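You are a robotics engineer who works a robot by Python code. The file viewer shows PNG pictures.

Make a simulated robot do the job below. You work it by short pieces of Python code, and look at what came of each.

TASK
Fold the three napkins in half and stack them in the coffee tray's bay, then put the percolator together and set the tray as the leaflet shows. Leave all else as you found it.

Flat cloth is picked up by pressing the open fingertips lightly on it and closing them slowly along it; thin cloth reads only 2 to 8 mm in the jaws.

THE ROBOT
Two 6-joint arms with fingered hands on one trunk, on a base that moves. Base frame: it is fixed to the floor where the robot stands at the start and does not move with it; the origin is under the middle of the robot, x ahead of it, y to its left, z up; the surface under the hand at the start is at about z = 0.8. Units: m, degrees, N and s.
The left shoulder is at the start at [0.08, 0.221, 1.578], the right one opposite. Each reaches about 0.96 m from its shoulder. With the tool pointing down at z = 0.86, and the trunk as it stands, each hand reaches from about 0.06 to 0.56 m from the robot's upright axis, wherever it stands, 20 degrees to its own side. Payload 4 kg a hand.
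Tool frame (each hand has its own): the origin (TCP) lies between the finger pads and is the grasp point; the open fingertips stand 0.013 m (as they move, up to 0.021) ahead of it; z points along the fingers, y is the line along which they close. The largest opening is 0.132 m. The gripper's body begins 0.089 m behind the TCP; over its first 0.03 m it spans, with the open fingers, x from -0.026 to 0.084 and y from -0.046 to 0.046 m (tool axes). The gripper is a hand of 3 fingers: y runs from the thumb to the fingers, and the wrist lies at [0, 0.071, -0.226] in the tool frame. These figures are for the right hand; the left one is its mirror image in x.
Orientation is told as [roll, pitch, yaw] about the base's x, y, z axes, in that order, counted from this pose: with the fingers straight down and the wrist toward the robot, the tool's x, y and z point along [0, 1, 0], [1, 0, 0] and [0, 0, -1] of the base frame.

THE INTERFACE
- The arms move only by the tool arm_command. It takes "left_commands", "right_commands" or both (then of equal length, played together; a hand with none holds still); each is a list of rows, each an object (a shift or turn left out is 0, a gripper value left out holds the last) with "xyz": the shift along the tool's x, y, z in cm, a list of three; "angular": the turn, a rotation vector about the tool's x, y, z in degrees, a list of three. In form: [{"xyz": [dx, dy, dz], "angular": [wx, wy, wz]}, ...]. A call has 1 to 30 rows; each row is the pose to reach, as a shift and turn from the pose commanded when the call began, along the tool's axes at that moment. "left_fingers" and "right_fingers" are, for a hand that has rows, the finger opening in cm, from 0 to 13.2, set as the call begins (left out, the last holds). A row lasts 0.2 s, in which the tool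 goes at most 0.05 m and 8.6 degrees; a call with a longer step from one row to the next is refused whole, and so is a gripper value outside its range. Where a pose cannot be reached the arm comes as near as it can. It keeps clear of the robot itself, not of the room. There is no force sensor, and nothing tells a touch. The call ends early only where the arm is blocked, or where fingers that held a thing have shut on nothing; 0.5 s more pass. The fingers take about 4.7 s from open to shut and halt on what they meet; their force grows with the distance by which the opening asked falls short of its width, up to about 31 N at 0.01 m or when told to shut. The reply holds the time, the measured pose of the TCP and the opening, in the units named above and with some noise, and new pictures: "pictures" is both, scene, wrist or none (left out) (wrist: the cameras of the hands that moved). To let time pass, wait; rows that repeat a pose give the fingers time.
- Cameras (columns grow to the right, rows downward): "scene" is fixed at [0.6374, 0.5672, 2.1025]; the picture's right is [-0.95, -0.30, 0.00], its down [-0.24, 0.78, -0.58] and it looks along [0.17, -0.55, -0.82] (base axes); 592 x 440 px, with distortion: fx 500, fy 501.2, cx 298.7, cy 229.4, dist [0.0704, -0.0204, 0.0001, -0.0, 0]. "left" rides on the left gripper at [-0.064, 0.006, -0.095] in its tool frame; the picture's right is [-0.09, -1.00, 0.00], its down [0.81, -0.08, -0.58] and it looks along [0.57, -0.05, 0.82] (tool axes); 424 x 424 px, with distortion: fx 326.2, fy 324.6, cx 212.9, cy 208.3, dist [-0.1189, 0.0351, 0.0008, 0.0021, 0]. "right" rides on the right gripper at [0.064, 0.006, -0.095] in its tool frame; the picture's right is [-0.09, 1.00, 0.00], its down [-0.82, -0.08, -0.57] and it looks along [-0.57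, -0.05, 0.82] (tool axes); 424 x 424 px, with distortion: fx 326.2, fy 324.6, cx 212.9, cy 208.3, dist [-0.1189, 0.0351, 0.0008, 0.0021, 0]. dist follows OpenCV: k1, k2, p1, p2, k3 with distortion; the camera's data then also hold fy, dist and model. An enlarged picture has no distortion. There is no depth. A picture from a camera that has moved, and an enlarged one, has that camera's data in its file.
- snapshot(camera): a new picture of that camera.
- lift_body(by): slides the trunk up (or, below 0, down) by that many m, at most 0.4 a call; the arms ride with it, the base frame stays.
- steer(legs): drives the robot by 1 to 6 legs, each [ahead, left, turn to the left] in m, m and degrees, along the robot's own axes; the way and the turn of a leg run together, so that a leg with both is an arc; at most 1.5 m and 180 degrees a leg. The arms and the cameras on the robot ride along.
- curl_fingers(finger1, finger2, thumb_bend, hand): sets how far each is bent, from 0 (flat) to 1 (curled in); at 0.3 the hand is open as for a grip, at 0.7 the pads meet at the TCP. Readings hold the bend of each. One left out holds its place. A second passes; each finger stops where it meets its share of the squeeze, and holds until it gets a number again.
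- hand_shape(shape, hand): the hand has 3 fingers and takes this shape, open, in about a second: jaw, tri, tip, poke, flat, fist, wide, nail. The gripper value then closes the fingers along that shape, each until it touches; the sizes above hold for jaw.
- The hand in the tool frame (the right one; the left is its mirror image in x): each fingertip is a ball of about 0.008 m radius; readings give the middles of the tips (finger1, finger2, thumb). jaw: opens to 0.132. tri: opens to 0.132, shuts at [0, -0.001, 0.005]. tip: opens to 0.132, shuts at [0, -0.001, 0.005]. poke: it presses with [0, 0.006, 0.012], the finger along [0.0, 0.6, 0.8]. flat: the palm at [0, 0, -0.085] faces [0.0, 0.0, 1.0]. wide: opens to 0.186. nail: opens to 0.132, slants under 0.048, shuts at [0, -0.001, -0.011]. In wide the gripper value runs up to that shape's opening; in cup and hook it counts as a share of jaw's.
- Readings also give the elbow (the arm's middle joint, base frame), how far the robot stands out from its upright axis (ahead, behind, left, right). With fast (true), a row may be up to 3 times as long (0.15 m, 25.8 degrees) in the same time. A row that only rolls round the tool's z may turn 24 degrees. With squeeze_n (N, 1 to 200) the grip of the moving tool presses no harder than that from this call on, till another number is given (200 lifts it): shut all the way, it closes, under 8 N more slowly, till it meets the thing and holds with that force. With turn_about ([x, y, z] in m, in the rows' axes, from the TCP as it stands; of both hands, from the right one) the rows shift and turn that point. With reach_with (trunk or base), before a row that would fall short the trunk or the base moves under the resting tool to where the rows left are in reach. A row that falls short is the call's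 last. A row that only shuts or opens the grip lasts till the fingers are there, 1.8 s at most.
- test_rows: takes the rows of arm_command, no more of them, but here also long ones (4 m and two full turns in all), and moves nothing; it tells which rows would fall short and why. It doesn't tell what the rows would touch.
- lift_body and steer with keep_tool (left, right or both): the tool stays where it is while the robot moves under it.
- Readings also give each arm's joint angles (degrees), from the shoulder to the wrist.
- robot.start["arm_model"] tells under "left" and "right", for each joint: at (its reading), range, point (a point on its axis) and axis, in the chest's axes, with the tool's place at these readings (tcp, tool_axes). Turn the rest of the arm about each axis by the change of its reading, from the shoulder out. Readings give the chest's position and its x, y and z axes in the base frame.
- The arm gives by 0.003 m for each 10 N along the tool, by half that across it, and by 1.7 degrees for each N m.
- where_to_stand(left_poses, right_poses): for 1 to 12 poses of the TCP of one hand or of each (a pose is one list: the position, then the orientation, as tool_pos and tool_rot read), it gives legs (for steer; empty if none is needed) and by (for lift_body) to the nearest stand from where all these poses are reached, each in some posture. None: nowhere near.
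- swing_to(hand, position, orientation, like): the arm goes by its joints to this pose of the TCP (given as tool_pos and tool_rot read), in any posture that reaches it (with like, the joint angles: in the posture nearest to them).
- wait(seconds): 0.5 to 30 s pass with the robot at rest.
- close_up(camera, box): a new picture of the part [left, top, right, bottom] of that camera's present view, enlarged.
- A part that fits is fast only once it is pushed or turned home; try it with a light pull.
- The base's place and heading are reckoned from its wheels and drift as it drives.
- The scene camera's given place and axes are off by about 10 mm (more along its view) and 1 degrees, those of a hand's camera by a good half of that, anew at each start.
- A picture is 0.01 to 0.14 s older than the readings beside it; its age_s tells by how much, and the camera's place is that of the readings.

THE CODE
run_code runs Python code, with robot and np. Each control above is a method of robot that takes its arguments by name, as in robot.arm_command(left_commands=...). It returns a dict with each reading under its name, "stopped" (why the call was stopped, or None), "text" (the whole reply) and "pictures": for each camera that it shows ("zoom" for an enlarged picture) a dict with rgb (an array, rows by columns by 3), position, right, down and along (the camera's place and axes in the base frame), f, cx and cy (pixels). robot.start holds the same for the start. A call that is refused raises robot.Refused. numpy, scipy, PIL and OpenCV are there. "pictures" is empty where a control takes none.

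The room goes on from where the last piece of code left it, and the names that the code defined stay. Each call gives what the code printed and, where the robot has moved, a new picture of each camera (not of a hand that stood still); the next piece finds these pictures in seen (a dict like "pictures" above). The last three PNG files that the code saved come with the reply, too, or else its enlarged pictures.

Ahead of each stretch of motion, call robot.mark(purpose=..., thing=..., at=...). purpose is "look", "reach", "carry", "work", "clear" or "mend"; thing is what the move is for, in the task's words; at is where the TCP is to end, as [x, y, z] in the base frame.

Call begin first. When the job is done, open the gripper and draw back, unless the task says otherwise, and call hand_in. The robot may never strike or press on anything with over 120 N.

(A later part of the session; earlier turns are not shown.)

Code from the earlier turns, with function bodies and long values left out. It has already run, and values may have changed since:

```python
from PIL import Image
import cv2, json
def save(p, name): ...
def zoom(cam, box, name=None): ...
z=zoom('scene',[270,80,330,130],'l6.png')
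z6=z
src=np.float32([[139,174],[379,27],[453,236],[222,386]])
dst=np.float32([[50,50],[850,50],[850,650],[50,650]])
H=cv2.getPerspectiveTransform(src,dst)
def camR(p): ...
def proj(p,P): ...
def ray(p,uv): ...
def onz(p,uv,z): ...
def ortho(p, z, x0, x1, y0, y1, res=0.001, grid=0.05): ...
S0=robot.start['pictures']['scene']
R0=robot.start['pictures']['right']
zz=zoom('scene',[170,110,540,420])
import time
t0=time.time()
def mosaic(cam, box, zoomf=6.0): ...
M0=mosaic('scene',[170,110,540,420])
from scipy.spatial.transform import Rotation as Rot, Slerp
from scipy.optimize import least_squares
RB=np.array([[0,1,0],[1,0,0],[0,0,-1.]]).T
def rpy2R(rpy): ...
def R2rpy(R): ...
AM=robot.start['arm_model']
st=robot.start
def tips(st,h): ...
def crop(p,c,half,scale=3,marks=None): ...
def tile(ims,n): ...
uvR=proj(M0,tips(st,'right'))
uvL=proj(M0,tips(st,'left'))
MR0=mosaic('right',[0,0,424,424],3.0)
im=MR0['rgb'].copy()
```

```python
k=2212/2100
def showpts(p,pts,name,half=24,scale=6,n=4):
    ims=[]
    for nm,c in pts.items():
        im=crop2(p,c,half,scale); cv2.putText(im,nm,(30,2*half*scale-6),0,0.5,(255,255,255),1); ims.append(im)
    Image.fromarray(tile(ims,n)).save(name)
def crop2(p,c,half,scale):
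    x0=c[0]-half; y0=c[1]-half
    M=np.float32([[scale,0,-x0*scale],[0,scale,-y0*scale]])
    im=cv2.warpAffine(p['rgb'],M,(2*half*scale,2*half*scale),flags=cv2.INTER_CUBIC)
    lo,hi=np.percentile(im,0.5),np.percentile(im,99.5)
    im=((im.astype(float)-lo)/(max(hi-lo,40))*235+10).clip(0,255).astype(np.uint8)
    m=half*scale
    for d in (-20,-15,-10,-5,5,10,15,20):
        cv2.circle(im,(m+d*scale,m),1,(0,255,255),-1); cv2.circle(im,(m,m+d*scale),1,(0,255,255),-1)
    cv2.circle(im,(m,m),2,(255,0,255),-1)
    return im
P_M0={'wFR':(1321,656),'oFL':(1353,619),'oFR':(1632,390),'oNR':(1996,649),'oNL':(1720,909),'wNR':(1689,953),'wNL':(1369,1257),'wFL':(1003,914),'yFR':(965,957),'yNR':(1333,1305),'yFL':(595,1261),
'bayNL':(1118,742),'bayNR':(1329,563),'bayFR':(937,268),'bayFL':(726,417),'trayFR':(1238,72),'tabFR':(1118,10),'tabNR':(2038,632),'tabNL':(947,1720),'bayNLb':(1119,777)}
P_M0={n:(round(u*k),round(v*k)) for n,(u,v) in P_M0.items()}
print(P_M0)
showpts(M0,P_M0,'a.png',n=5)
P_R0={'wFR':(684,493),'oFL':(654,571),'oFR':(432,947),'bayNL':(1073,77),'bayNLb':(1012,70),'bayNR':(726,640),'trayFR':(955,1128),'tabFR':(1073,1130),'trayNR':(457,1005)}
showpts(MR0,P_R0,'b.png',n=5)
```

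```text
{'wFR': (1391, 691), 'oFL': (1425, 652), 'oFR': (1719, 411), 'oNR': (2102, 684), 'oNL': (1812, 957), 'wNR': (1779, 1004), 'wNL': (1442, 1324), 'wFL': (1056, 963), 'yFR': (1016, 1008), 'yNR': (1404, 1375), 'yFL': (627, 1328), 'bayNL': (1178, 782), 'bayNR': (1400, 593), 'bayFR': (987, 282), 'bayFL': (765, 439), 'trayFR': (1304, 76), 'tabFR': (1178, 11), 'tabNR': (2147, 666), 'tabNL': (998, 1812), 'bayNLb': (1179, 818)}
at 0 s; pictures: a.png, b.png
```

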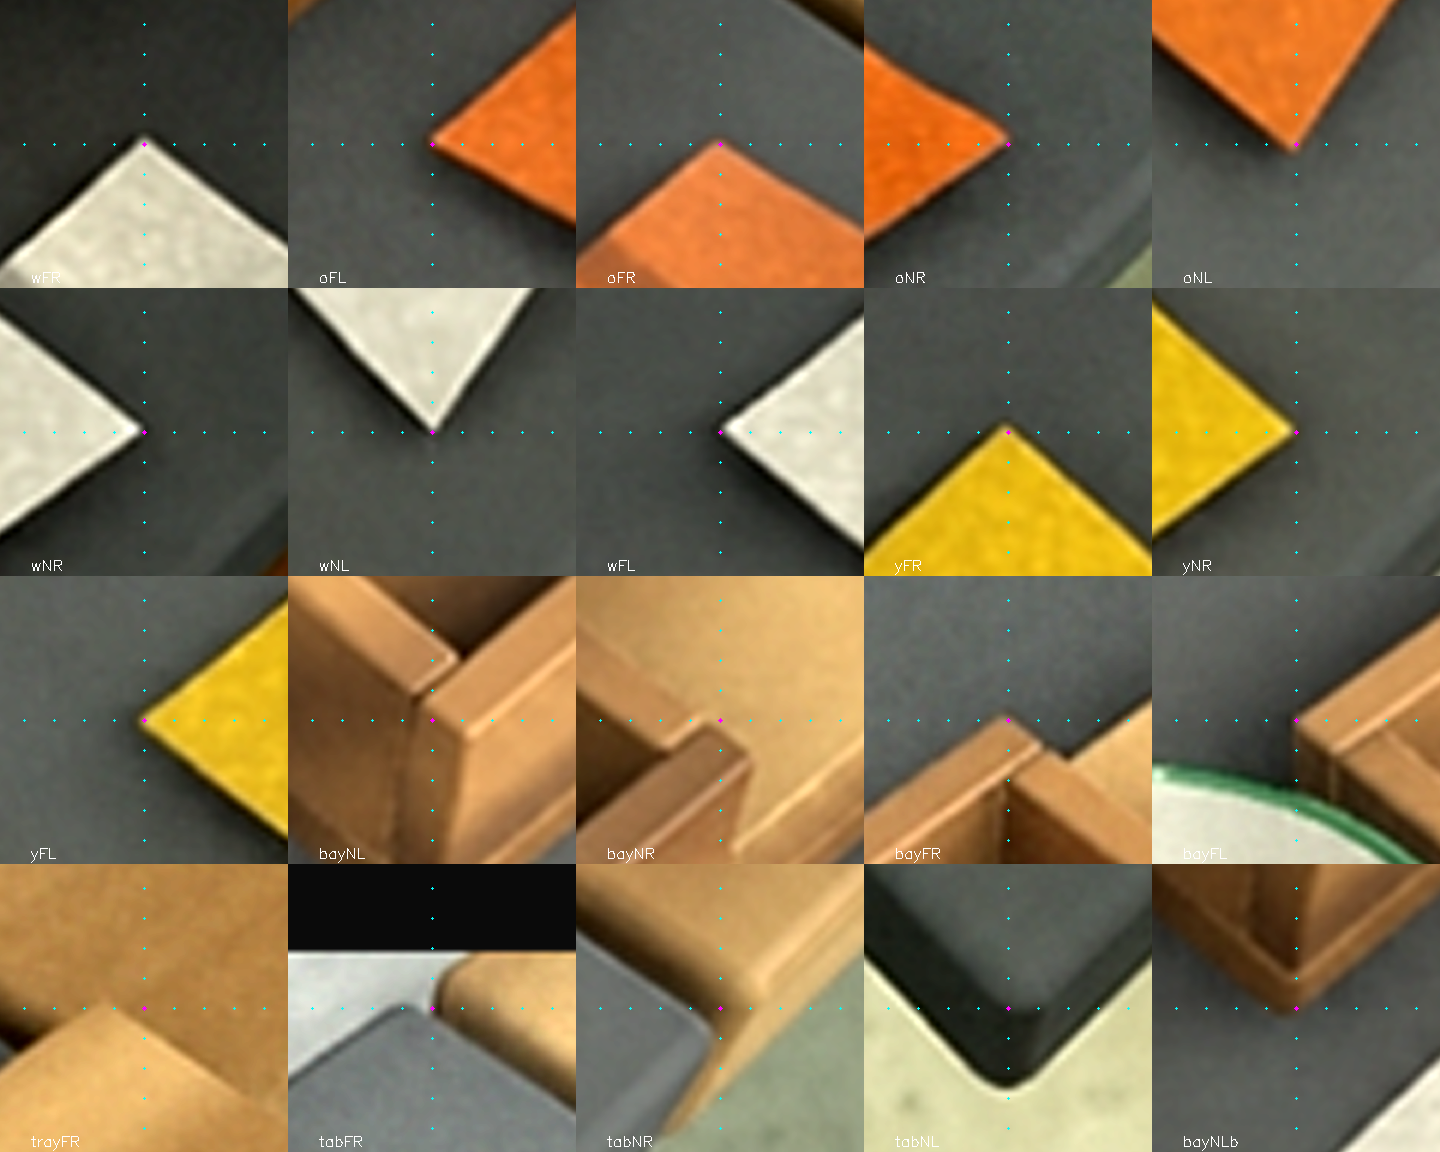

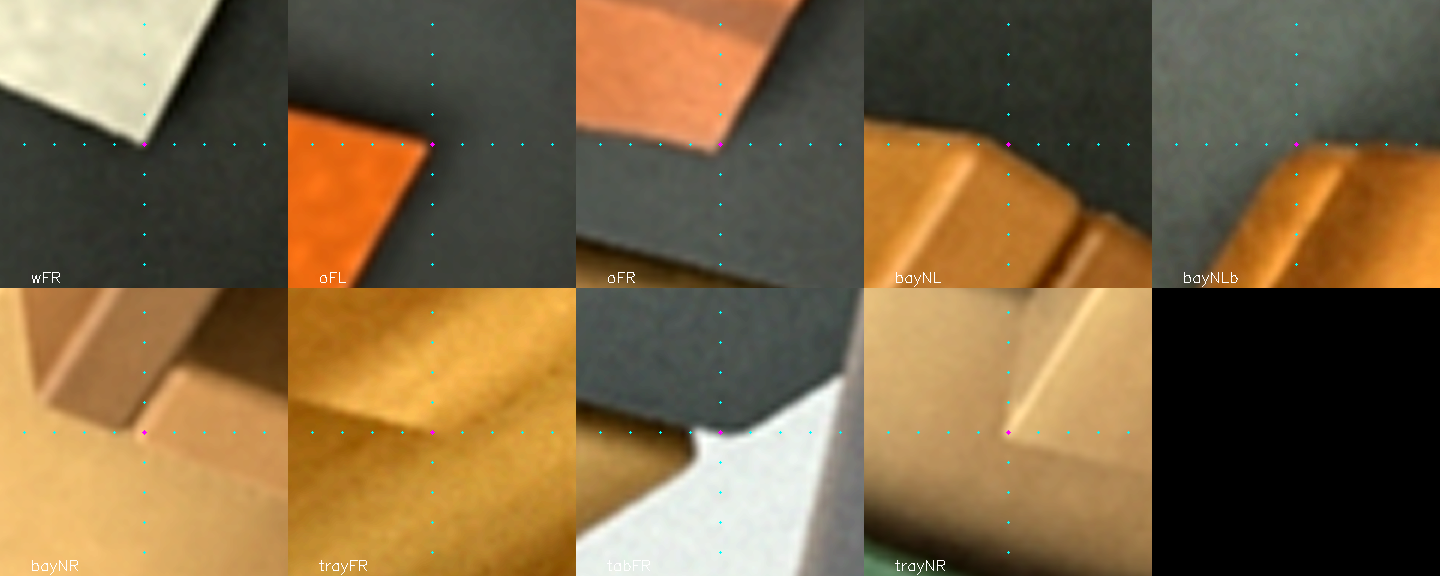

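```python
CAL={'scene':np.zeros(6),'right':np.zeros(6),'left':np.zeros(6)}   # shift (cam axes), rotvec (cam axes)
def fix(p,c,base=None):
    R=camR(p); q=dict(p)
    pos=np.array(p['position'])+c[:3]@R
    R2=Rot.from_rotvec(c[3:6]).as_matrix()@R
    if base is not None:
        Rz=Rot.from_euler('z',base[2]).as_matrix()
        pos=Rz@(pos-PIV)+PIV+np.array([base[0],base[1],0]); R2=R2@Rz.T
    q['position']=pos; q['right'],q['down'],q['along']=R2
    return q
PIV=np.array([0.7,-0.3,0])
oM0={'wFR':(1391,689.5),'oFL':(1424.5,651.3),'oFR':(1719,410),'oNR':(2102.5,683),'oNL':(1811.7,958.5),'wNR':(1779,1003.5),'wNL':(1442,1324),'wFL':(1056,962.3),'yFR':(1015.5,1006.5),'yNR':(1404.5,1374.5),'yFL':(626,1328),
'bayNL':(1183.5,785),'bayNR':(1405,599.5),'bayFR':(986.5,281),'bayFL':(764.5,439),'trayFR':(1297.5,75),'tabFR':(1172,10),'tabNR':(2145.5,671),'tabNL':(1000,1813),'bayNLb':(1177,819.5)}
oR0={'wFR':(684,493.3),'oFL':(653.7,571),'oFR':(431.3,948.3),'bayNL':(1068.5,76),'bayNR':(709,635),'trayFR':(954,1127.5),'tabFR':(1075,1130.5),'trayNR':(456.5,1005.5)}
names=sorted(set(oM0)|set(oR0))
tR=tips(st,'right'); tL=tips(st,'left')
def zof(n,zs):
    if n[0] in 'woy': return zs[0]+0.002
    if n.startswith('tab') or n=='bayNLb': return zs[0]
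    if n.startswith('bay'): return zs[1]
    return zs[2]
def res(x):
    cs,cr,zs=x[:6],x[6:12],x[12:15]; XY=x[15:].reshape(-1,2)
    P={n:np.r_[XY[i],zof(n,zs)] for i,n in enumerate(names)}
    a=fix(M0,cs); b=fix(MR0,cr); r=[]
    for n,uv in oM0.items(): r+=list(proj(a,P[n])[0]-uv)
    for n,uv in oR0.items(): r+=list((proj(b,P[n])[0]-uv)/1.5)
    r+=list((proj(a,tR[0])[0]-(1294.5,601.5))/3)+list((proj(a,tR[2])[0]-(1611,660))/3)+list((proj(a,tL[1])[0]-(938,1755))/4)+list((proj(a,tL[0])[0]-(955,1692))/5)
    r+=list((proj(b,tR[2])[0]-(96,609))/10)+list((proj(b,tR[0])[0]-(1178,448))/10)+list((proj(b,tR[1])[0]-(1132,603))/10)
    r+=list(cs[:3]/[0.01,0.01,0.015])+list(cs[3:]/0.015)+list(cr[:3]/0.004)+list(cr[3:]/0.008)
    u=lambda v:v/np.linalg.norm(v)
    r.append(u(P['tabNL']-P['tabNR'])@u(P['tabFR']-P['tabNR'])/0.003)
    r.append(u(P['bayNL']-P['bayNR'])@u(P['bayFR']-P['bayNR'])/0.004)
    r+=list((P['bayNL']-P['bayNR']-P['bayFL']+P['bayFR'])[:2]/0.0007)
    r.append((zs[0]-0.8)/0.01)
    return np.array(r)
x0=np.r_[np.zeros(12),0.8,0.83,0.82,np.concatenate([(onz(M0,oM0[n],0.8) if n in oM0 else onz(MR0,oR0[n],0.8))[0,:2] for n in names])]
s=least_squares(res,x0,x_scale=0.01)
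x=s.x; print(s.cost, np.round(x[:15],4)); 
cov=np.linalg.inv(s.jac.T@s.jac); print(np.round(np.sqrt(np.diag(cov))[:15],4))
CAL['scene']=x[:6].copy(); CAL['right']=x[6:12].copy()
PT={n:np.r_[x[15:].reshape(-1,2)[i],zof(n,x[12:15])] for i,n in enumerate(names)}
d=PT['tabNL']-PT['tabNR']; TH=np.arctan2(d[1],d[0])-np.pi/2; print(np.degrees(TH))
RT=Rot.from_euler('z',TH).as_matrix()
def toT(P): return np.array(P)@RT
def toB(P): return np.array(P)@RT.T
for n in names: print(n,np.round(toT(PT[n]),4))
print(np.round(res(x),1))
```

```text
2.962251018946682 [ 9.000e-04  4.600e-03  1.290e-02  4.400e-03  1.000e-03  5.000e-03
 -1.000e-04  4.000e-04 -1.400e-03 -6.300e-03  2.000e-04  4.000e-03
  8.025e-01  8.363e-01  8.212e-01]
[0.0053 0.0051 0.0044 0.0033 0.0039 0.0033 0.0009 0.0009 0.0013 0.0041
 0.0037 0.0029 0.0025 0.0016 0.0029]
-29.48597809364096
bayFL [1.0586 0.0793 0.8363]
bayFR [ 1.0587 -0.092   0.8363]
bayNL [0.7503 0.0797 0.8363]
bayNLb [0.7508 0.0782 0.8025]
bayNR [ 0.7505 -0.0917  0.8363]
oFL [ 0.7331 -0.095   0.8045]
oFR [ 0.7294 -0.3464  0.8045]
oNL [ 0.4812 -0.0897  0.8045]
oNR [ 0.477  -0.3404  0.8045]
tabFR [ 1.1631 -0.3654  0.8025]
tabNL [0.4662 0.496  0.8025]
tabNR [ 0.4662 -0.3656  0.8025]
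trayFR [ 1.0594 -0.3619  0.8212]
trayNR [ 0.7512 -0.3626  0.8212]
wFL [0.7337 0.1851 0.8045]
wFR [ 0.7289 -0.0629  0.8045]
wNL [0.481  0.1937 0.8045]
wNR [ 0.4769 -0.057   0.8045]
yFL [0.7332 0.4678 0.8045]
yFR [0.7298 0.2176 0.8045]
yNR [0.4768 0.2251 0.8045]
[-0.1  0.2 -0.2  0.1 -0.2 -0.2 -0.   0.  -0.   0.  -0.   0.  -0.   0.
  0.   0.  -0.   0.   0.   0.   0.   0.  -0.2 -0.2  0.4 -0.3 -0.2  0.2
  0.   0.   0.4 -0.1  0.   0.  -0.   0.   0.   0.  -0.   0.  -0.   0.2
 -0.2  0.2 -0.3 -0.1  0.1  0.1 -0.2 -0.3  0.5 -0.3  0.   0.1  0.  -0.
 -0.3  0.9  0.5 -0.2  0.1 -0.5  0.2  0.4  0.1  0.   0.1 -0.2  0.3  0.5
  0.1  0.5  0.9  0.3  0.1  0.3 -0.   0.1 -0.4 -0.8  0.   0.5  0.1 -0.5
 -0.   0.   0.3]
at 0 s; pictures: none, as the robot has not moved
```

```python
ZT=0.8025
MS=fix(M0,CAL['scene'])
def circ(a,l,z,r,n=72,t0=0,t1=360):
    t=np.radians(np.linspace(t0,t1,n,endpoint=(t1-t0)<360))
    return toB(np.c_[a+r*np.cos(t),l+r*np.sin(t),np.full(n,z)])
def fitc(p,uvs,z):
    P=toT(onz(p,uvs,z))[:,:2]
    A=np.c_[2*P,np.ones(len(P))]; b=(P**2).sum(1); c=np.linalg.lstsq(A,b,rcond=None)[0]
    return np.array([c[0],c[1],z,np.sqrt(c[2]+c[0]**2+c[1]**2)])
from scipy.ndimage import map_coordinates, gaussian_filter
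def edgepts(p,c,rng=5,t0=0,t1=360,n=60,sig=1.0):
    uv=proj(p,circ(*c,n=n,t0=t0,t1=t1)); uv2=proj(p,circ(c[0],c[1],c[2],c[3]*1.01,n=n,t0=t0,t1=t1))
    nn=uv2-uv; nn/=np.linalg.norm(nn,axis=1,keepdims=True)
    s=np.arange(-rng-1,rng+1.01,0.25); out=[]
    im=p['rgb']
    for q,d in zip(uv,nn):
        tt=np.array([-d[1],d[0]]); prof=0
        for o in (-1.5,0,1.5):
            pts=q[None]+s[:,None]*d[None]+o*tt
            prof=prof+np.stack([map_coordinates(im[...,ch],[pts[:,1],pts[:,0]],order=1,output=float) for ch in range(3)],1)
        g=np.linalg.norm(np.gradient(gaussian_filter(prof,(sig*3,0)),axis=0),axis=1); g[:4]=0; g[-4:]=0
        out.append(q+s[np.argmax(g)]*d)
    return np.array(out)
def refc(p,c,rng=5,t0=0,t1=360,fixr=False):
    c=np.array(c,float)
    for it,rg in enumerate([rng,max(2,rng/2)]):
        e=edgepts(p,c,rg,t0,t1); P=toT(onz(p,e,c[2]))[:,:2]
        if fixr:
            s=least_squares(lambda x:np.linalg.norm(P-x[:2],axis=1)-c[3],c[:2],loss='cauchy',f_scale=0.0004); c[:2]=s.x
        else:
            s=least_squares(lambda x:np.linalg.norm(P-x[:2],axis=1)-x[2],c[[0,1,3]],loss='cauchy',f_scale=0.0004); c[[0,1,3]]=s.x
    return c
def draw(p,cs,name=None,box=None,scale=1,col=(255,0,255),lines=()):
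    im=p['rgb']
    if box is None: box=[0,0,im.shape[1],im.shape[0]]
    M=np.float32([[scale,0,-box[0]*scale],[0,scale,-box[1]*scale]])
    im=cv2.warpAffine(im,M,(int((box[2]-box[0])*scale),int((box[3]-box[1])*scale)),flags=cv2.INTER_CUBIC)
    for c in cs:
        P=circ(*c,n=48) if c[3]>0 else toB([c[:3]])
        if ((P-p['position'])@p['along']).min()<0.01: continue
        for q in proj(p,P):
            if np.abs(q).max()<1e4: cv2.circle(im,(int(round((q[0]-box[0])*scale*4)),int(round((q[1]-box[1])*scale*4))),4 if c[3]>0 else 10,col,-1,cv2.LINE_AA,2)
    for L in lines:
        q=(proj(p,toB(L))-box[:2])*scale
        cv2.polylines(im,[q.astype(np.int32)],False,(0,255,255),1,cv2.LINE_AA)
    if name: Image.fromarray(im).save(name)
    return im
D=lambda *pts: np.array(pts,float)*k
def cyl(top,botpt):
    # height such that the wall straight below the rim meets the table at botpt
    best=None
    for h in np.arange(0.005,0.22,0.0005):
        c=fitc(MS,top,ZT+h); P=toT(onz(MS,botpt,ZT))[:,:2]
        e=np.abs(np.linalg.norm(P-c[:2],axis=1)-c[3]).mean()+ (0 if (P[0]-c[:2])@(toT(MS['position'])[:2]-c[:2])>0 else 1)
        if best is None or e<best[0]: best=(e,c)
    return best[1]
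OB={}
OB['pot']=cyl(D((202,630),(315,541),(418,620),(305,712)),D((345,867)))
OB['mugA']=cyl(D((461,558),(528,493),(597,553),(528,616)),D((535,671)))
OB['mugB']=cyl(D((633,478),(698,424),(764,475),(698,526)),D((700,599)))
OB['mugC']=cyl(D((781,612),(852,555),(919,612),(850,668)),D((848,737)))
OB['sugar']=cyl(D((641,715),(702,660),(764,715),(702,769)),D((706,818)))
OB['cream']=cyl(D((945,735),(994,693),(1042,725),(990,778)),D((987,842)))
OB['basket']=cyl(D((313,955),(400,877),(490,955),(400,1031)),D((410,1074)))
OB['stem']=fitc(MS,D((481,877),(567,803),(655,877),(567,953)),ZT+0.003)
OB['spread']=fitc(MS,D((461,1141),(549,1061),(638,1141),(549,1222)),ZT+0.002)
OB['lid']=fitc(MS,D((614,992),(722,898),(829,992),(722,1088)),ZT+0.012)
OB['slid']=fitc(MS,D((811,872),(874,818),(937,872),(874,925)),ZT+0.01)
OB['wCream']=fitc(MS,D((1028,282),(1070,251),(1114,282),(1070,314)),0.8212)
OB['wSugar']=fitc(MS,D((1110,353),(1167,310),(1225,353),(1167,396)),0.8212)
for n in OB:
    c=refc(MS,OB[n],3); print(n,np.round(OB[n],4),np.round(c,4),'h',round(c[2]-ZT,4))
cs=list(OB.values())+[[c[0],c[1],ZT,c[3]] for n,c in OB.items() if n in('pot','mugA','mugB','mugC','sugar','cream','basket')]
draw(MS,cs,'a.png',box=[150,400,700,950],scale=2.5);draw(MS,cs,'b.png',box=[620,420,1170,1020],scale=2.5);draw(MS,cs,'c.png',box=[300,730,900,1320],scale=2.5);
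```

```text
pot [1.0318 0.3851 0.946  0.0529] [1.0325 0.3846 0.946  0.052 ] h 0.1435
mugA [1.0475 0.2357 0.857  0.0396] [1.0481 0.2363 0.857  0.0387] h 0.0545
mugB [1.0186 0.1371 0.8685 0.036 ] [1.0185 0.1364 0.8685 0.0353] h 0.066
mugC [0.8958 0.1407 0.8675 0.037 ] [0.8959 0.1398 0.8675 0.036 ] h 0.065
sugar [0.9081 0.2358 0.852  0.0335] [0.9096 0.2349 0.852  0.0319] h 0.0495
cream [0.7891 0.1402 0.8645 0.0261] [0.7889 0.1397 0.8645 0.0262] h 0.062
basket [0.906  0.4409 0.848  0.0439] [0.9062 0.441  0.848  0.0439] h 0.0455
stem [0.9037 0.336  0.8055 0.0456] [0.9039 0.3364 0.8055 0.0457] h 0.003
spread [0.7961 0.4419 0.8045 0.0436] [0.7964 0.442  0.8045 0.0438] h 0.002
lid [0.7955 0.3267 0.8145 0.0545] [0.796  0.3267 0.8145 0.0541] h 0.012
slid [0.7944 0.2195 0.8125 0.0327] [0.7943 0.2196 0.8125 0.0327] h 0.01
wCream [ 1.0044 -0.1532  0.8212  0.0258] [ 1.0051 -0.1533  0.8212  0.0258] h 0.0187
wSugar [ 0.9273 -0.1538  0.8212  0.0339] [ 0.9272 -0.1534  0.8212  0.0337] h 0.0187
at 0 s; pictures: a.png, b.png, c.png
```

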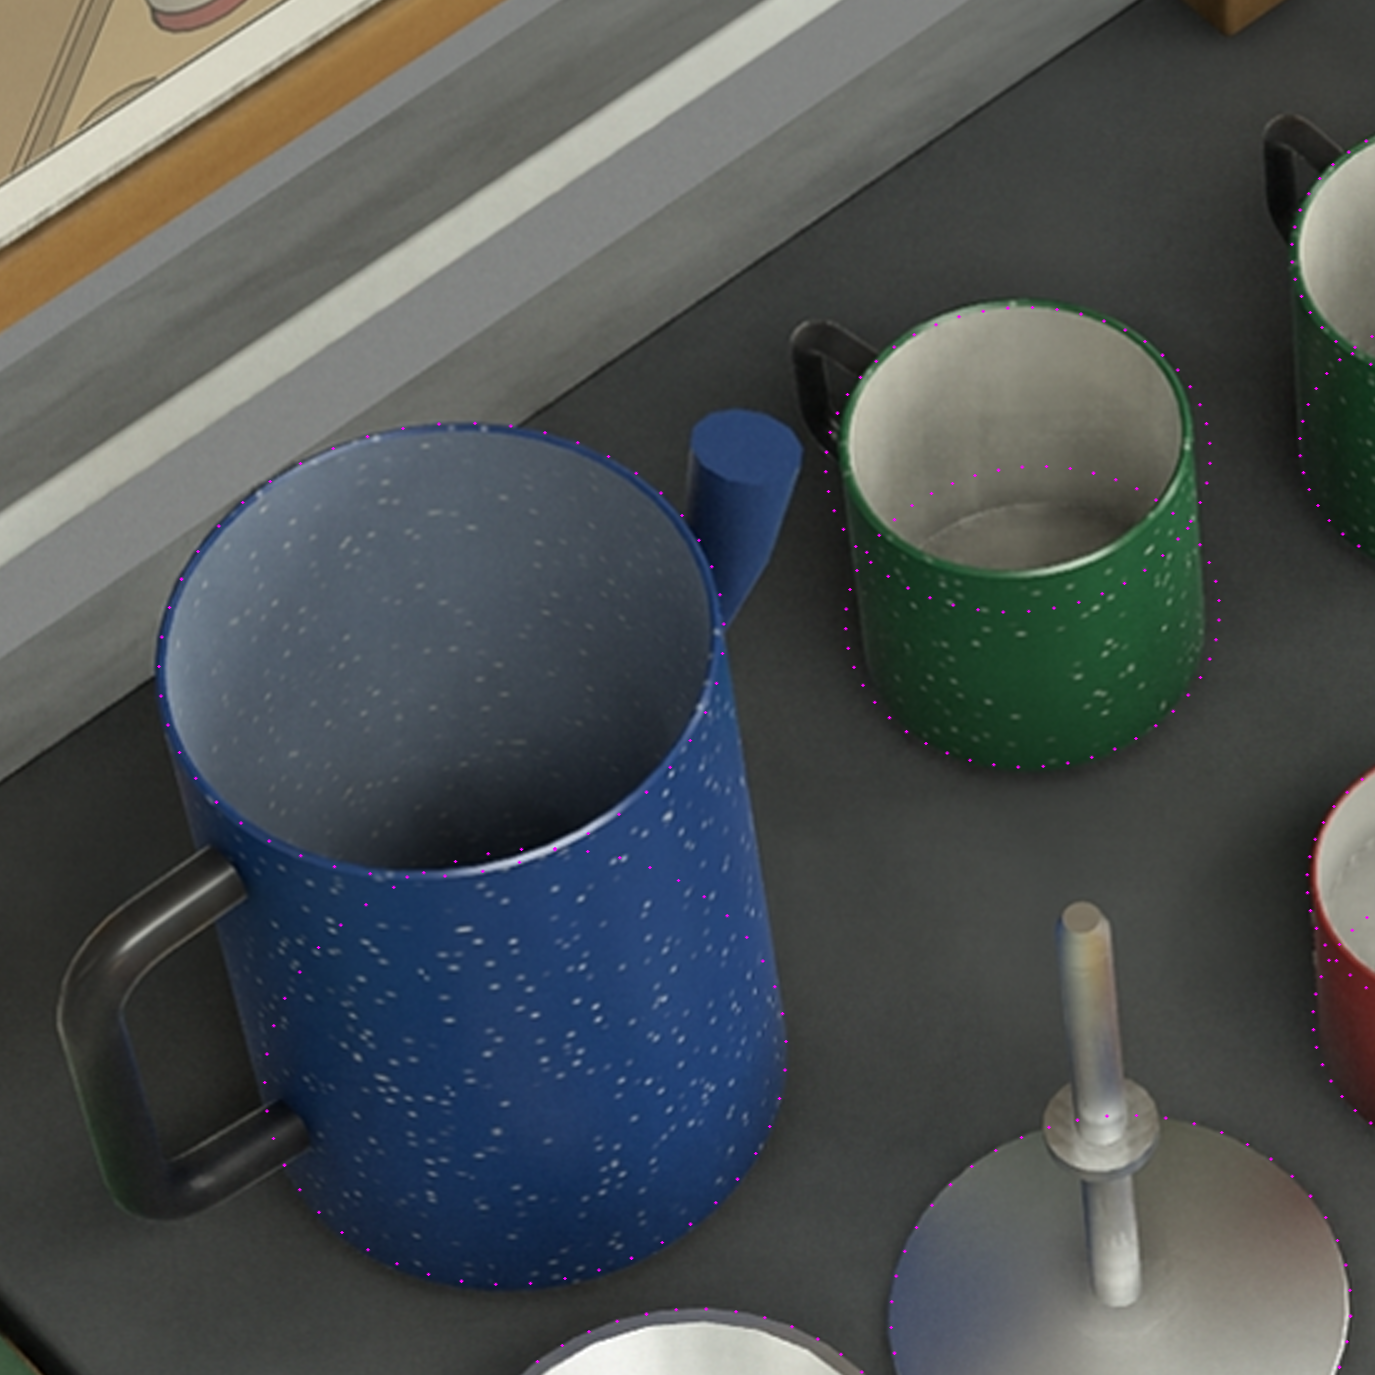

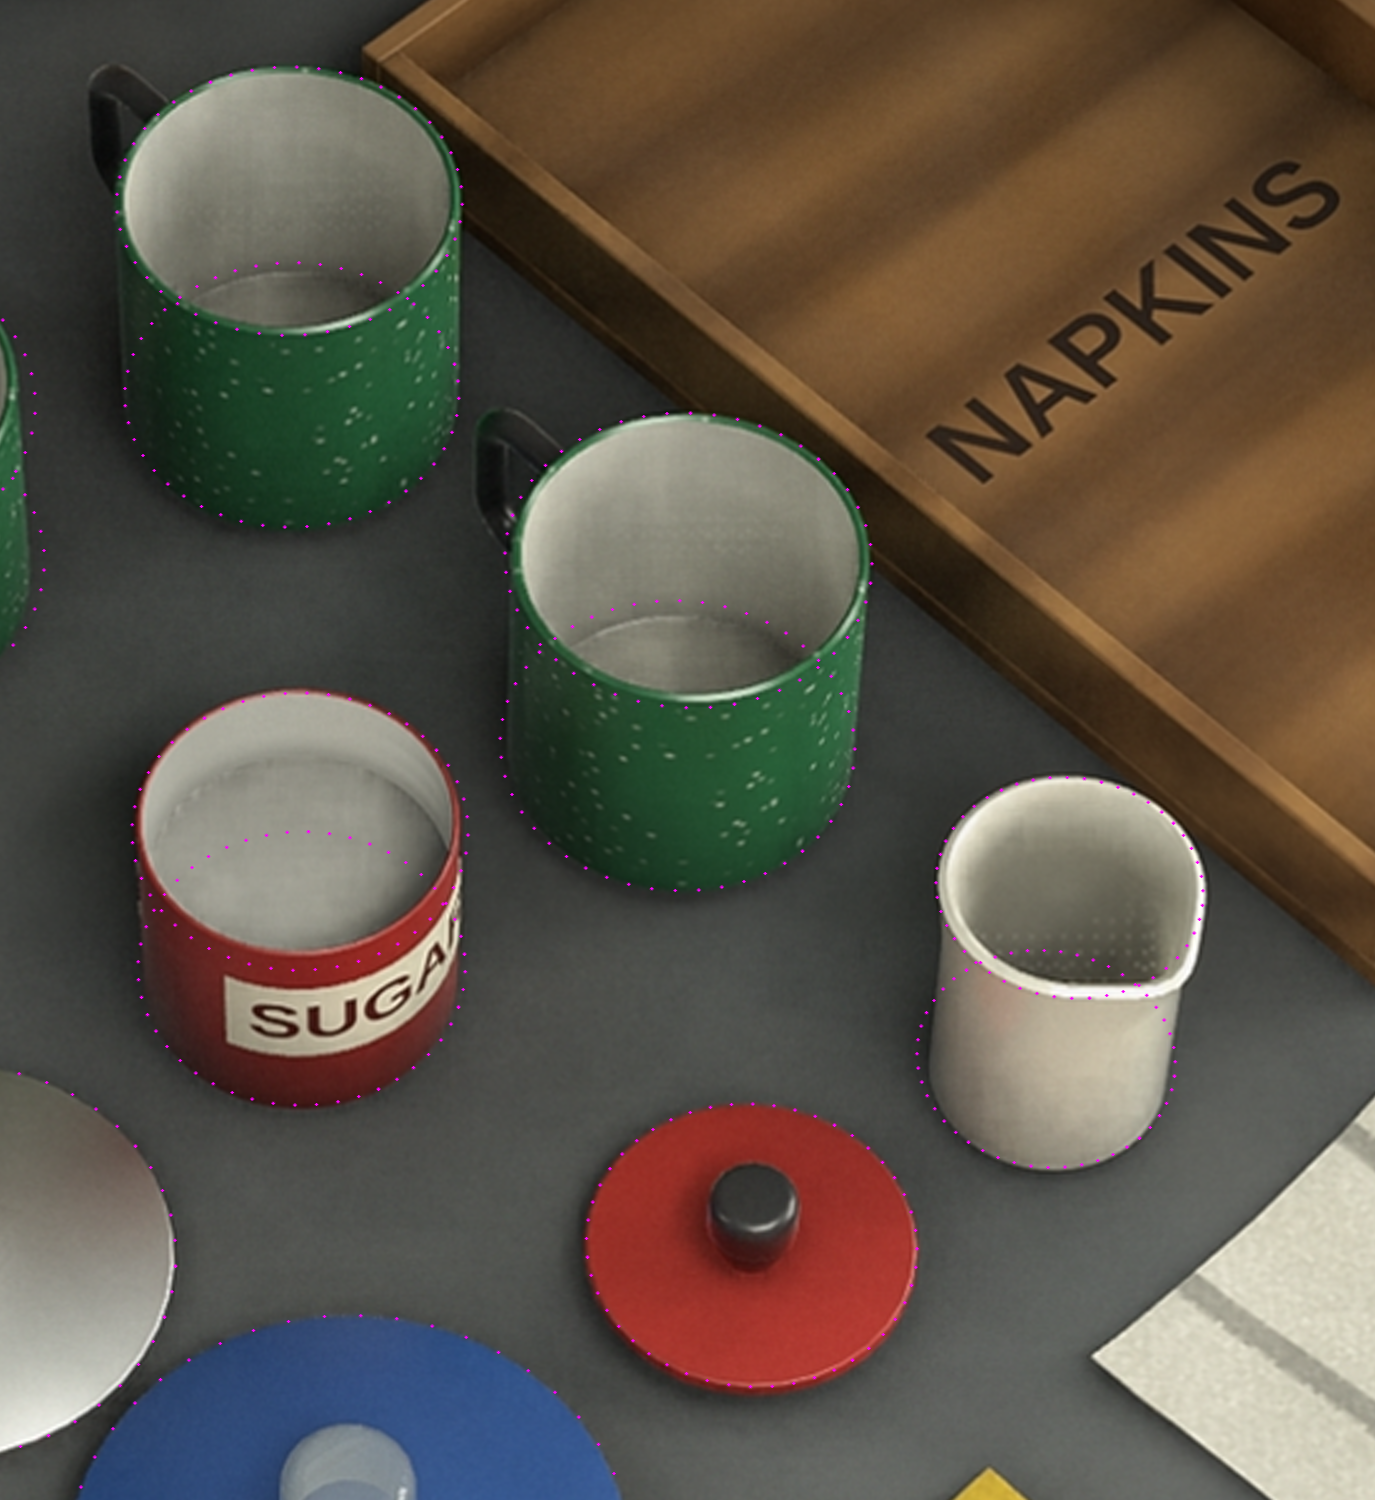

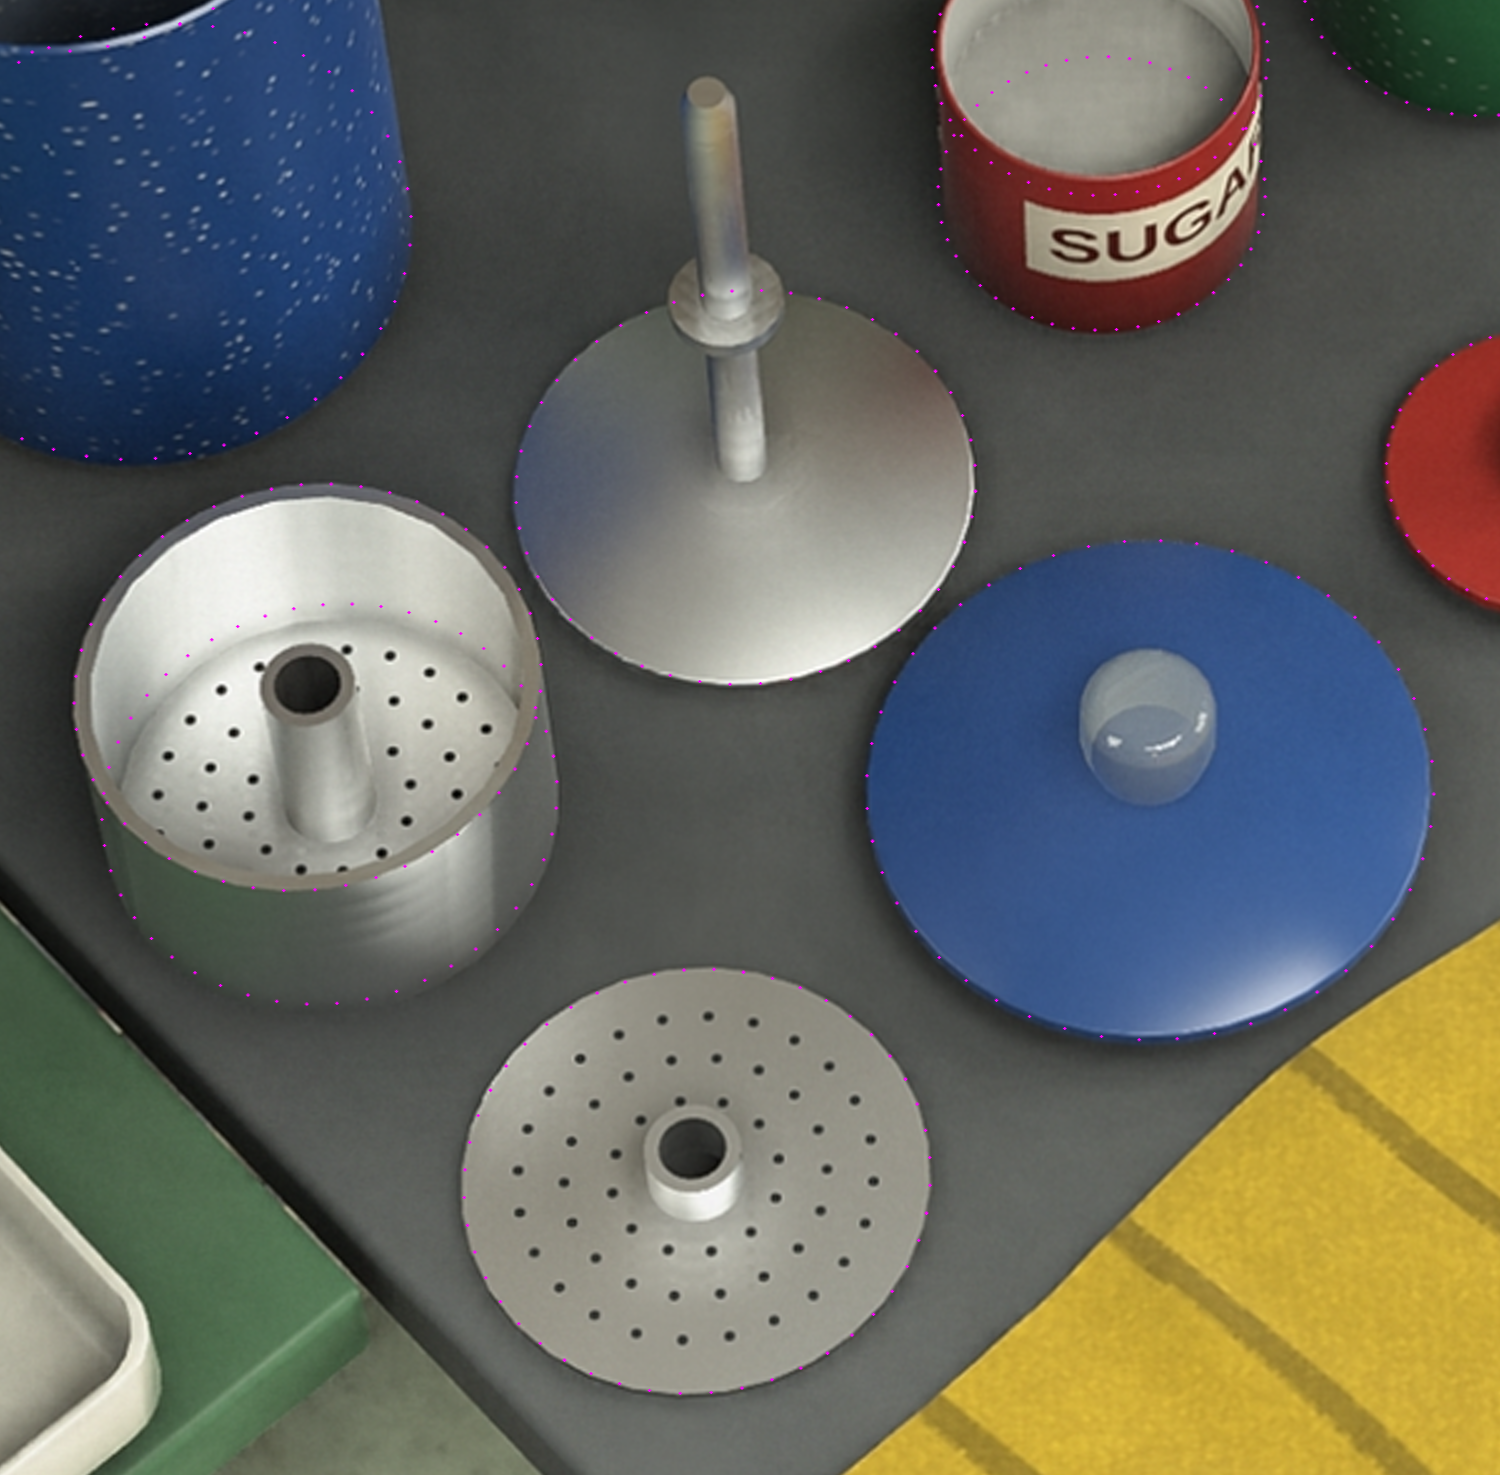

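```python
M1=mosaic('scene',[0,0,592,440],2.5)
print(M1['rgb'].shape); save(M1,'a.png')
M1c=fix(M1,CAL['scene'])
def hgt(p,uv,a,l):
    # height at which the ray passes nearest to the vertical through (a,l)
    d=toT(ray(p,uv)[0]); o=toT(p['position']); t=((np.array([a,l])-o[:2])@d[:2])/(d[:2]@d[:2]); q=o+t*d
    return np.round(q,4)
def ona(p,uv,a):
    d=toT(ray(p,uv)[0]); o=toT(p['position']); return np.round(o+d*(a-o[0])/d[0],4)
def onl(p,uv,l):
    d=toT(ray(p,uv)[0]); o=toT(p['position']); return np.round(o+d*(l-o[1])/d[1],4)
print('easel legs',toT(onz(MS,D((610,394),(80,765)),ZT)))
print('table legs at floor',toT(onz(MS,D((1567,1228),(1620,1170),(425,1658)),0)))
print('stem top',hgt(MS,(300+706/2.5,730+93/2.5),0.9039,0.3364),'collar',hgt(MS,(300+727/2.5,730+300/2.5),0.9039,0.3364),'foot',hgt(MS,(300+742/2.5,730+463/2.5),0.9039,0.3364))
print('cam',toT(MS['position']))
```

```text
(1104, 1481, 3)
easel legs [[1.13925808 0.09796634 0.8025    ]
 [1.1367639  0.48116453 0.8025    ]]
table legs at floor [[ 0.51777092 -0.32167957  0.        ]
 [ 0.51974427 -0.39271547  0.        ]
 [ 0.87184414  0.54848787  0.        ]]
stem top [0.9042 0.3369 0.9439] collar [0.9039 0.3364 0.8733] foot [0.9038 0.3363 0.8135]
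cam [0.27779284 0.80425595 2.08929612]
at 0 s; pictures: a.png
```

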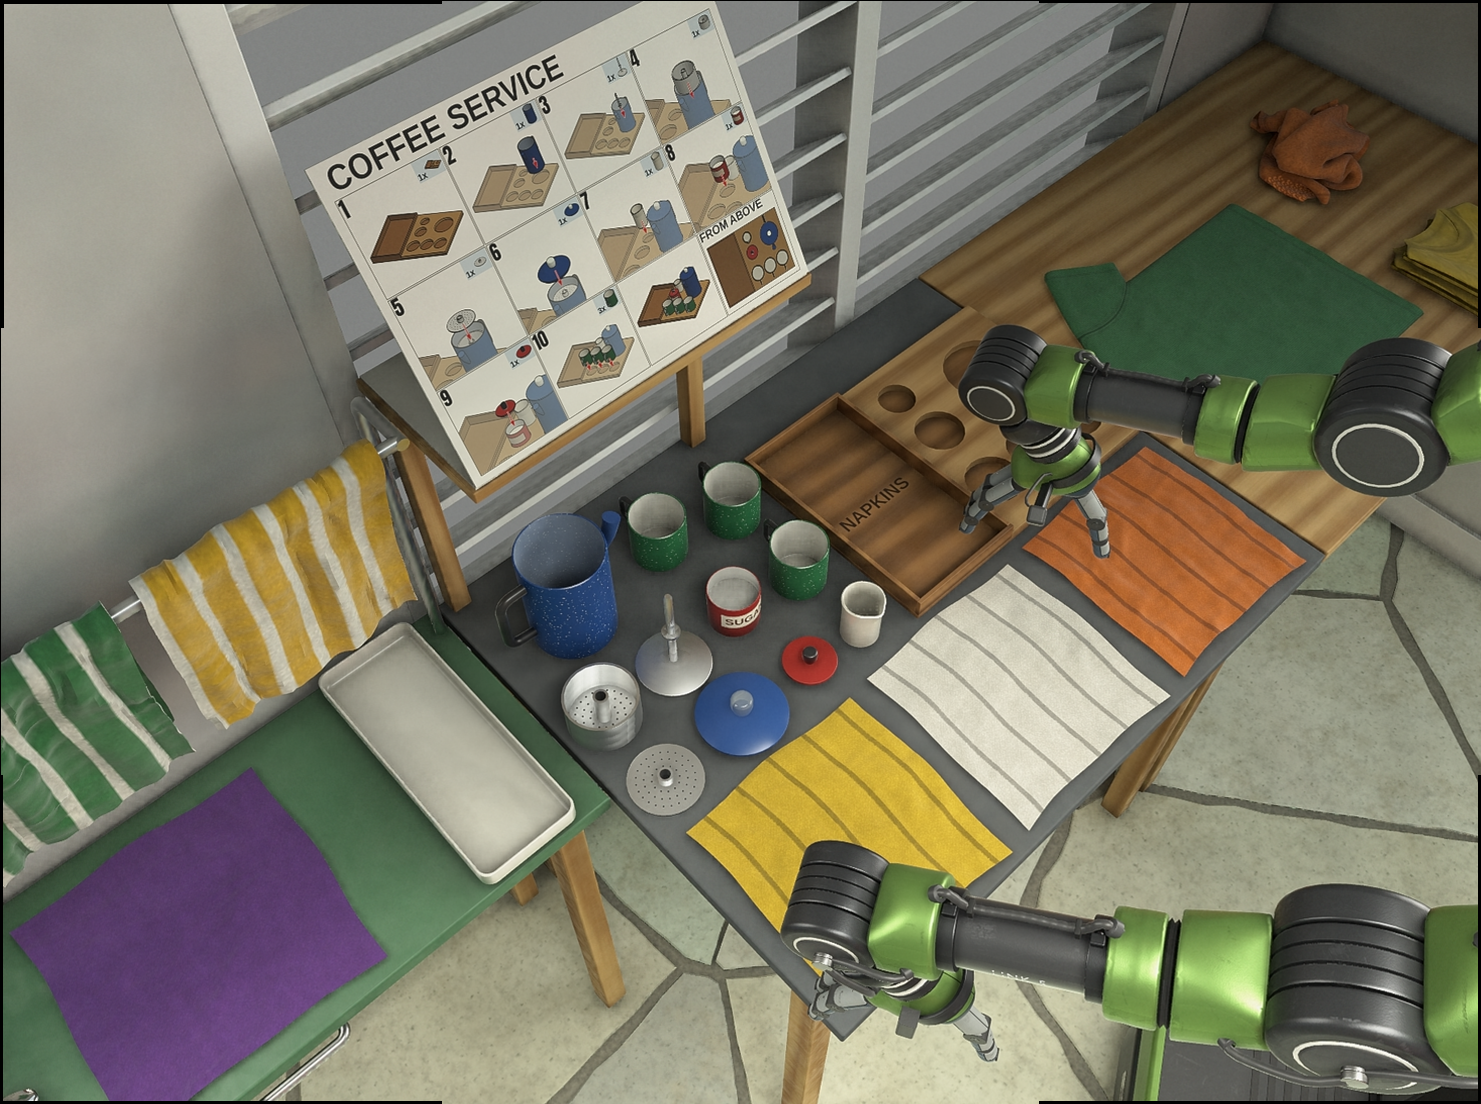

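```python
for l in (0.49,0.5,0.52): print(l,onl(M1c,(475,490),l),onl(M1c,(357,378),l),onl(M1c,(305,170),l))
a=onl(M1c,(475,490),0.5); print(toT(onz(M1c,(808,273),a[2])))
for z in (0.1,0.2,0.3,0.4): print(z,onz(M1c,[(1135,1025),(1150,1030)],z))
J=[0,1,3,4,5,6]
class Arm:
    def __init__(s,h):
        m=AM[h]; s.q0=np.array(m['at'])[J]; s.pt=np.array(m['point'])[J]; s.ax=np.array(m['axis'])[J]; s.ax/=np.linalg.norm(s.ax,axis=1,keepdims=True)
        s.rng=np.array(m['range'])[J]; s.tcp=np.array(m['tcp']); s.R=Rot.from_matrix(np.array(m['tool_axes']).T).as_matrix()
        s.K=[np.array([[0,-a[2],a[1]],[a[2],0,-a[0]],[-a[1],a[0],0]]) for a in s.ax]
    def fk(s,q,full=False):
        R=np.eye(3); t=np.zeros(3); pts=[]; axs=[]
        for i in range(6):
            pts.append(R@s.pt[i]+t); axs.append(R@s.ax[i])
            th=np.radians(q[i]-s.q0[i]); K=s.K[i]; Ri=np.eye(3)+np.sin(th)*K+(1-np.cos(th))*K@K
            t=R@(s.pt[i]-Ri@s.pt[i])+t; R=R@Ri
        p=R@s.tcp+t; Rt=R@s.R
        return (p,Rt,np.array(pts),np.array(axs)) if full else (p,Rt)
    def ik(s,p,R,q,it=40,clip=False):
        q=np.array(q,float)
        for _ in range(it):
            pp,RR,pts,axs=s.fk(q,True)
            E=R@RR.T; w=Rot.from_matrix(E).as_rotvec()
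            e=np.r_[p-pp,0.3*w]
            if np.linalg.norm(e)<2e-5: break
            Jm=np.vstack([np.cross(axs,pp-pts).T,0.3*axs.T])
            dq=np.degrees(Jm.T@np.linalg.solve(Jm@Jm.T+1e-5*np.eye(6),e))
            m=np.abs(dq).max()
            if m>20: dq*=20/m
            q+=dq
            if clip: q=np.clip(q,s.rng[:,0],s.rng[:,1])
        return q,np.linalg.norm(e)
    def margin(s,q): return np.minimum(q-s.rng[:,0],s.rng[:,1]-q)
ARM={h:Arm(h) for h in('left','right')}
def Ry(yaw,tilt=0,roll=0):
    # tool orientation in table frame: yaw about z; tilt about tool x; roll about tool y
    return Rot.from_euler('z',yaw,degrees=True).as_matrix()@RB@Rot.from_euler('x',tilt,degrees=True).as_matrix()@Rot.from_euler('y',roll,degrees=True).as_matrix()
def solve(h,stand,p,R,q=None):
    # stand=(a,l,heading in table frame,chest z)
    Rz=Rot.from_euler('z',stand[2],degrees=True).as_matrix()
    c=np.array([stand[0],stand[1],stand[3]])+Rz@[0.007,0,0]
    pc=Rz.T@(np.array(p)-c); Rc=Rz.T@R
    A=ARM[h]
    if q is None:
        # front branch: wrist bent down
        w=pc+Rc@[0,0.071,-0.226]; az=np.degrees(np.arctan2(w[1]-A.pt[0][1],w[0]-A.pt[0][0]))
        yaw=np.degrees(np.arctan2(Rc[1,1],Rc[0,1]))
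        sg=1 if h=='left' else -1
        d=(yaw-az+180)%360-180
        q=np.array([sg*az,30,60,0,-90,0.]); 
        best=None
        for g in (-1,1):
            qq=q.copy(); qq[5]=g*d
            qq,e=A.ik(pc,Rc,qq)
            if best is None or e<best[1]-1e-4: best=(qq,e)
            if e<1e-4: break
        qq,e=best; qq[5]=(qq[5]+180)%360-180
    else: qq,e=A.ik(pc,Rc,q)
    _,_,pts,_=A.fk(qq,True)
    return qq,e,A.margin(qq).min(),pts@Rz.T+c
for h in ('left','right'):
    A=ARM[h]; print(np.linalg.norm(A.pt[2]-A.pt[1]),np.linalg.norm(A.pt[4]-A.pt[2]),A.R.T@(A.pt[4]-A.tcp),A.R.T@A.ax[5])
for cz in (1.578,1.45,1.35):
  for yaw in (0,45,90,135,170,-45,-90,-135):
    row=[]
    for a in (0.35,0.45,0.55,0.65,0.75,0.85):
        q,e,m,_=solve('right',(0,0,0,cz),[a,-0.22,0.86],Ry(yaw)); row.append('%5.0f'%m if e<1e-3 else '    x')
    print(cz,'%4d'%yaw,''.join(row),np.round(solve('right',(0,0,0,cz),[0.55,-0.22,0.86],Ry(yaw))[0]))
```

```text
0.49 [0.9744 0.49   1.1934] [1.1697 0.49   1.1894] [1.1221 0.49   1.4578]
0.5 [0.9522 0.5    1.2219] [1.1413 0.5    1.218 ] [1.0952 0.5    1.4779]
0.52 [0.9079 0.52   1.2789] [1.0845 0.52   1.2753] [1.0415 0.52   1.5181]
[[0.95284407 0.08964049 1.2219    ]]
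0.1 [[ 0.23337834 -0.14638366  0.1       ]
 [ 0.21044772 -0.14577917  0.1       ]]
0.2 [[ 0.25370196 -0.11070588  0.2       ]
 [ 0.23192404 -0.11013178  0.2       ]]
0.3 [[ 0.27402558 -0.0750281   0.3       ]
 [ 0.25340036 -0.07448438  0.3       ]]
0.4 [[ 0.2943492  -0.03935032  0.4       ]
 [ 0.27487668 -0.03883699  0.4       ]]
0.37688799397168393 0.3441358597995855 [ 1.52188753e-05  7.07383685e-02 -2.25577022e-01] [-2.73769480e-05  6.42750623e-01 -7.66075476e-01]
0.3769310414386165 0.34411139184862805 [-2.64666914e-05  7.07321595e-02 -2.25586615e-01] [-2.83982697e-05 -6.42824645e-01  7.66013365e-01]
1.578    0    -2    2    x    x    x    x [ -0.  51.  -7.   0. -83.   0.]
1.578   45     6    9   22    x    x    x [ -6.  35.  24. -24. -92. -33.]
1.578   90    26   29   35    x    x    x [ -9.  20.  49. -40. -80. -70.]
1.578  135    45   58   61   22    x    x [  -7.   10.   64.  -39.  -54. -110.]
1.578  170    15   12   11   15    x    x [  -2.    6.   69.  -13.  -36. -161.]
1.578  -45     6    9   22    x    x    x [  5.  35.  24.  24. -92.  33.]
1.578  -90    26   29   35    x    x    x [  9.  20.  49.  40. -80.  70.]
1.578 -135    45   58   61   22    x    x [  7.  10.  64.  39. -54. 110.]
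1.45    0   -23  -21  -14    x    x    x [  -0.   26.   63.    0. -129.    0.]
1.45   45   -14  -12   -6   14    x    x [  -6.   22.   68.  -28. -121.  -47.]
1.45   90    10   12   16   25    x    x [ -9.  14.  80. -40. -99. -86.]
1.45  135    28   40   42   48   16    x [  -7.    6.   91.  -32.  -73. -125.]
1.45  170     9    6    6    6    9    x [  -2.    2.   95.   -9.  -59. -166.]
1.45  -45   -14  -11   -5   14    x    x [   5.   22.   68.   28. -120.   48.]
1.45  -90    10   12   16   25    x    x [  9.  14.  80.  40. -99.  86.]
1.45 -135    28   40   43   48   16    x [  7.   6.  91.  32. -72. 125.]
1.35    0   -40  -38  -30  -16    x    x [  -0.   26.   79.    0. -145.    0.]
1.35   45   -28  -25  -19   -9    x    x [  -6.   23.   84.  -35. -134.  -58.]
1.35   90    -3   -1    4   11    x    x [  -9.   16.   94.  -43. -111.  -97.]
1.35  135    12   25   29   34   45    x [  -7.    8.  105.  -30.  -86. -134.]
1.35  170     5    4    3    4    5    x [  -2.    5.  109.   -8.  -75. -169.]
1.35  -45   -28  -25  -19   -9    x    x [   5.   23.   84.   35. -134.   58.]
1.35  -90    -3   -1    4   11    x    x [   9.   16.   95.   43. -111.   97.]
1.35 -135    12   25   29   34   46    x [  7.   8. 105.  30. -86. 134.]
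at 0 s; pictures: none, as the robot has not moved
```

```python
ML0=mosaic('left',[0,0,424,424],2.5)
save(ML0,'a.png')
def pose(p,R): return [float(v) for v in np.r_[toB(p),R2rpy(RT@R)]]
Lp=[pose([0.515,l,0.815],Ry(90)) for l in(-0.218,0.065,0.345)]+[pose([0.815,0.05,0.93],Ry(90)),pose([0.815,-0.04,0.825],Ry(90))]
Rp=[pose([0.695,l,0.815],Ry(-90)) for l in(-0.218,0.065,0.345)]+[pose([0.995,0.05,0.93],Ry(-90)),pose([0.995,-0.04,0.825],Ry(-90))]
r=robot.where_to_stand(left_poses=Lp,right_poses=Rp); print(r)
z=zoom('scene',[430,370,530,440],'b.png')
```

```text
{'stopped': None, 'text': 'legs: [[0.3, -0.15, 0.0], [0.0, 0.0, -15.0]]\nby: -0.1', 'legs': [[0.3, -0.15, 0.0], [0.0, 0.0, -15.0]], 'by': -0.1, 'pictures': {}}
at 0 s; pictures: scene, a.png, b.png
```

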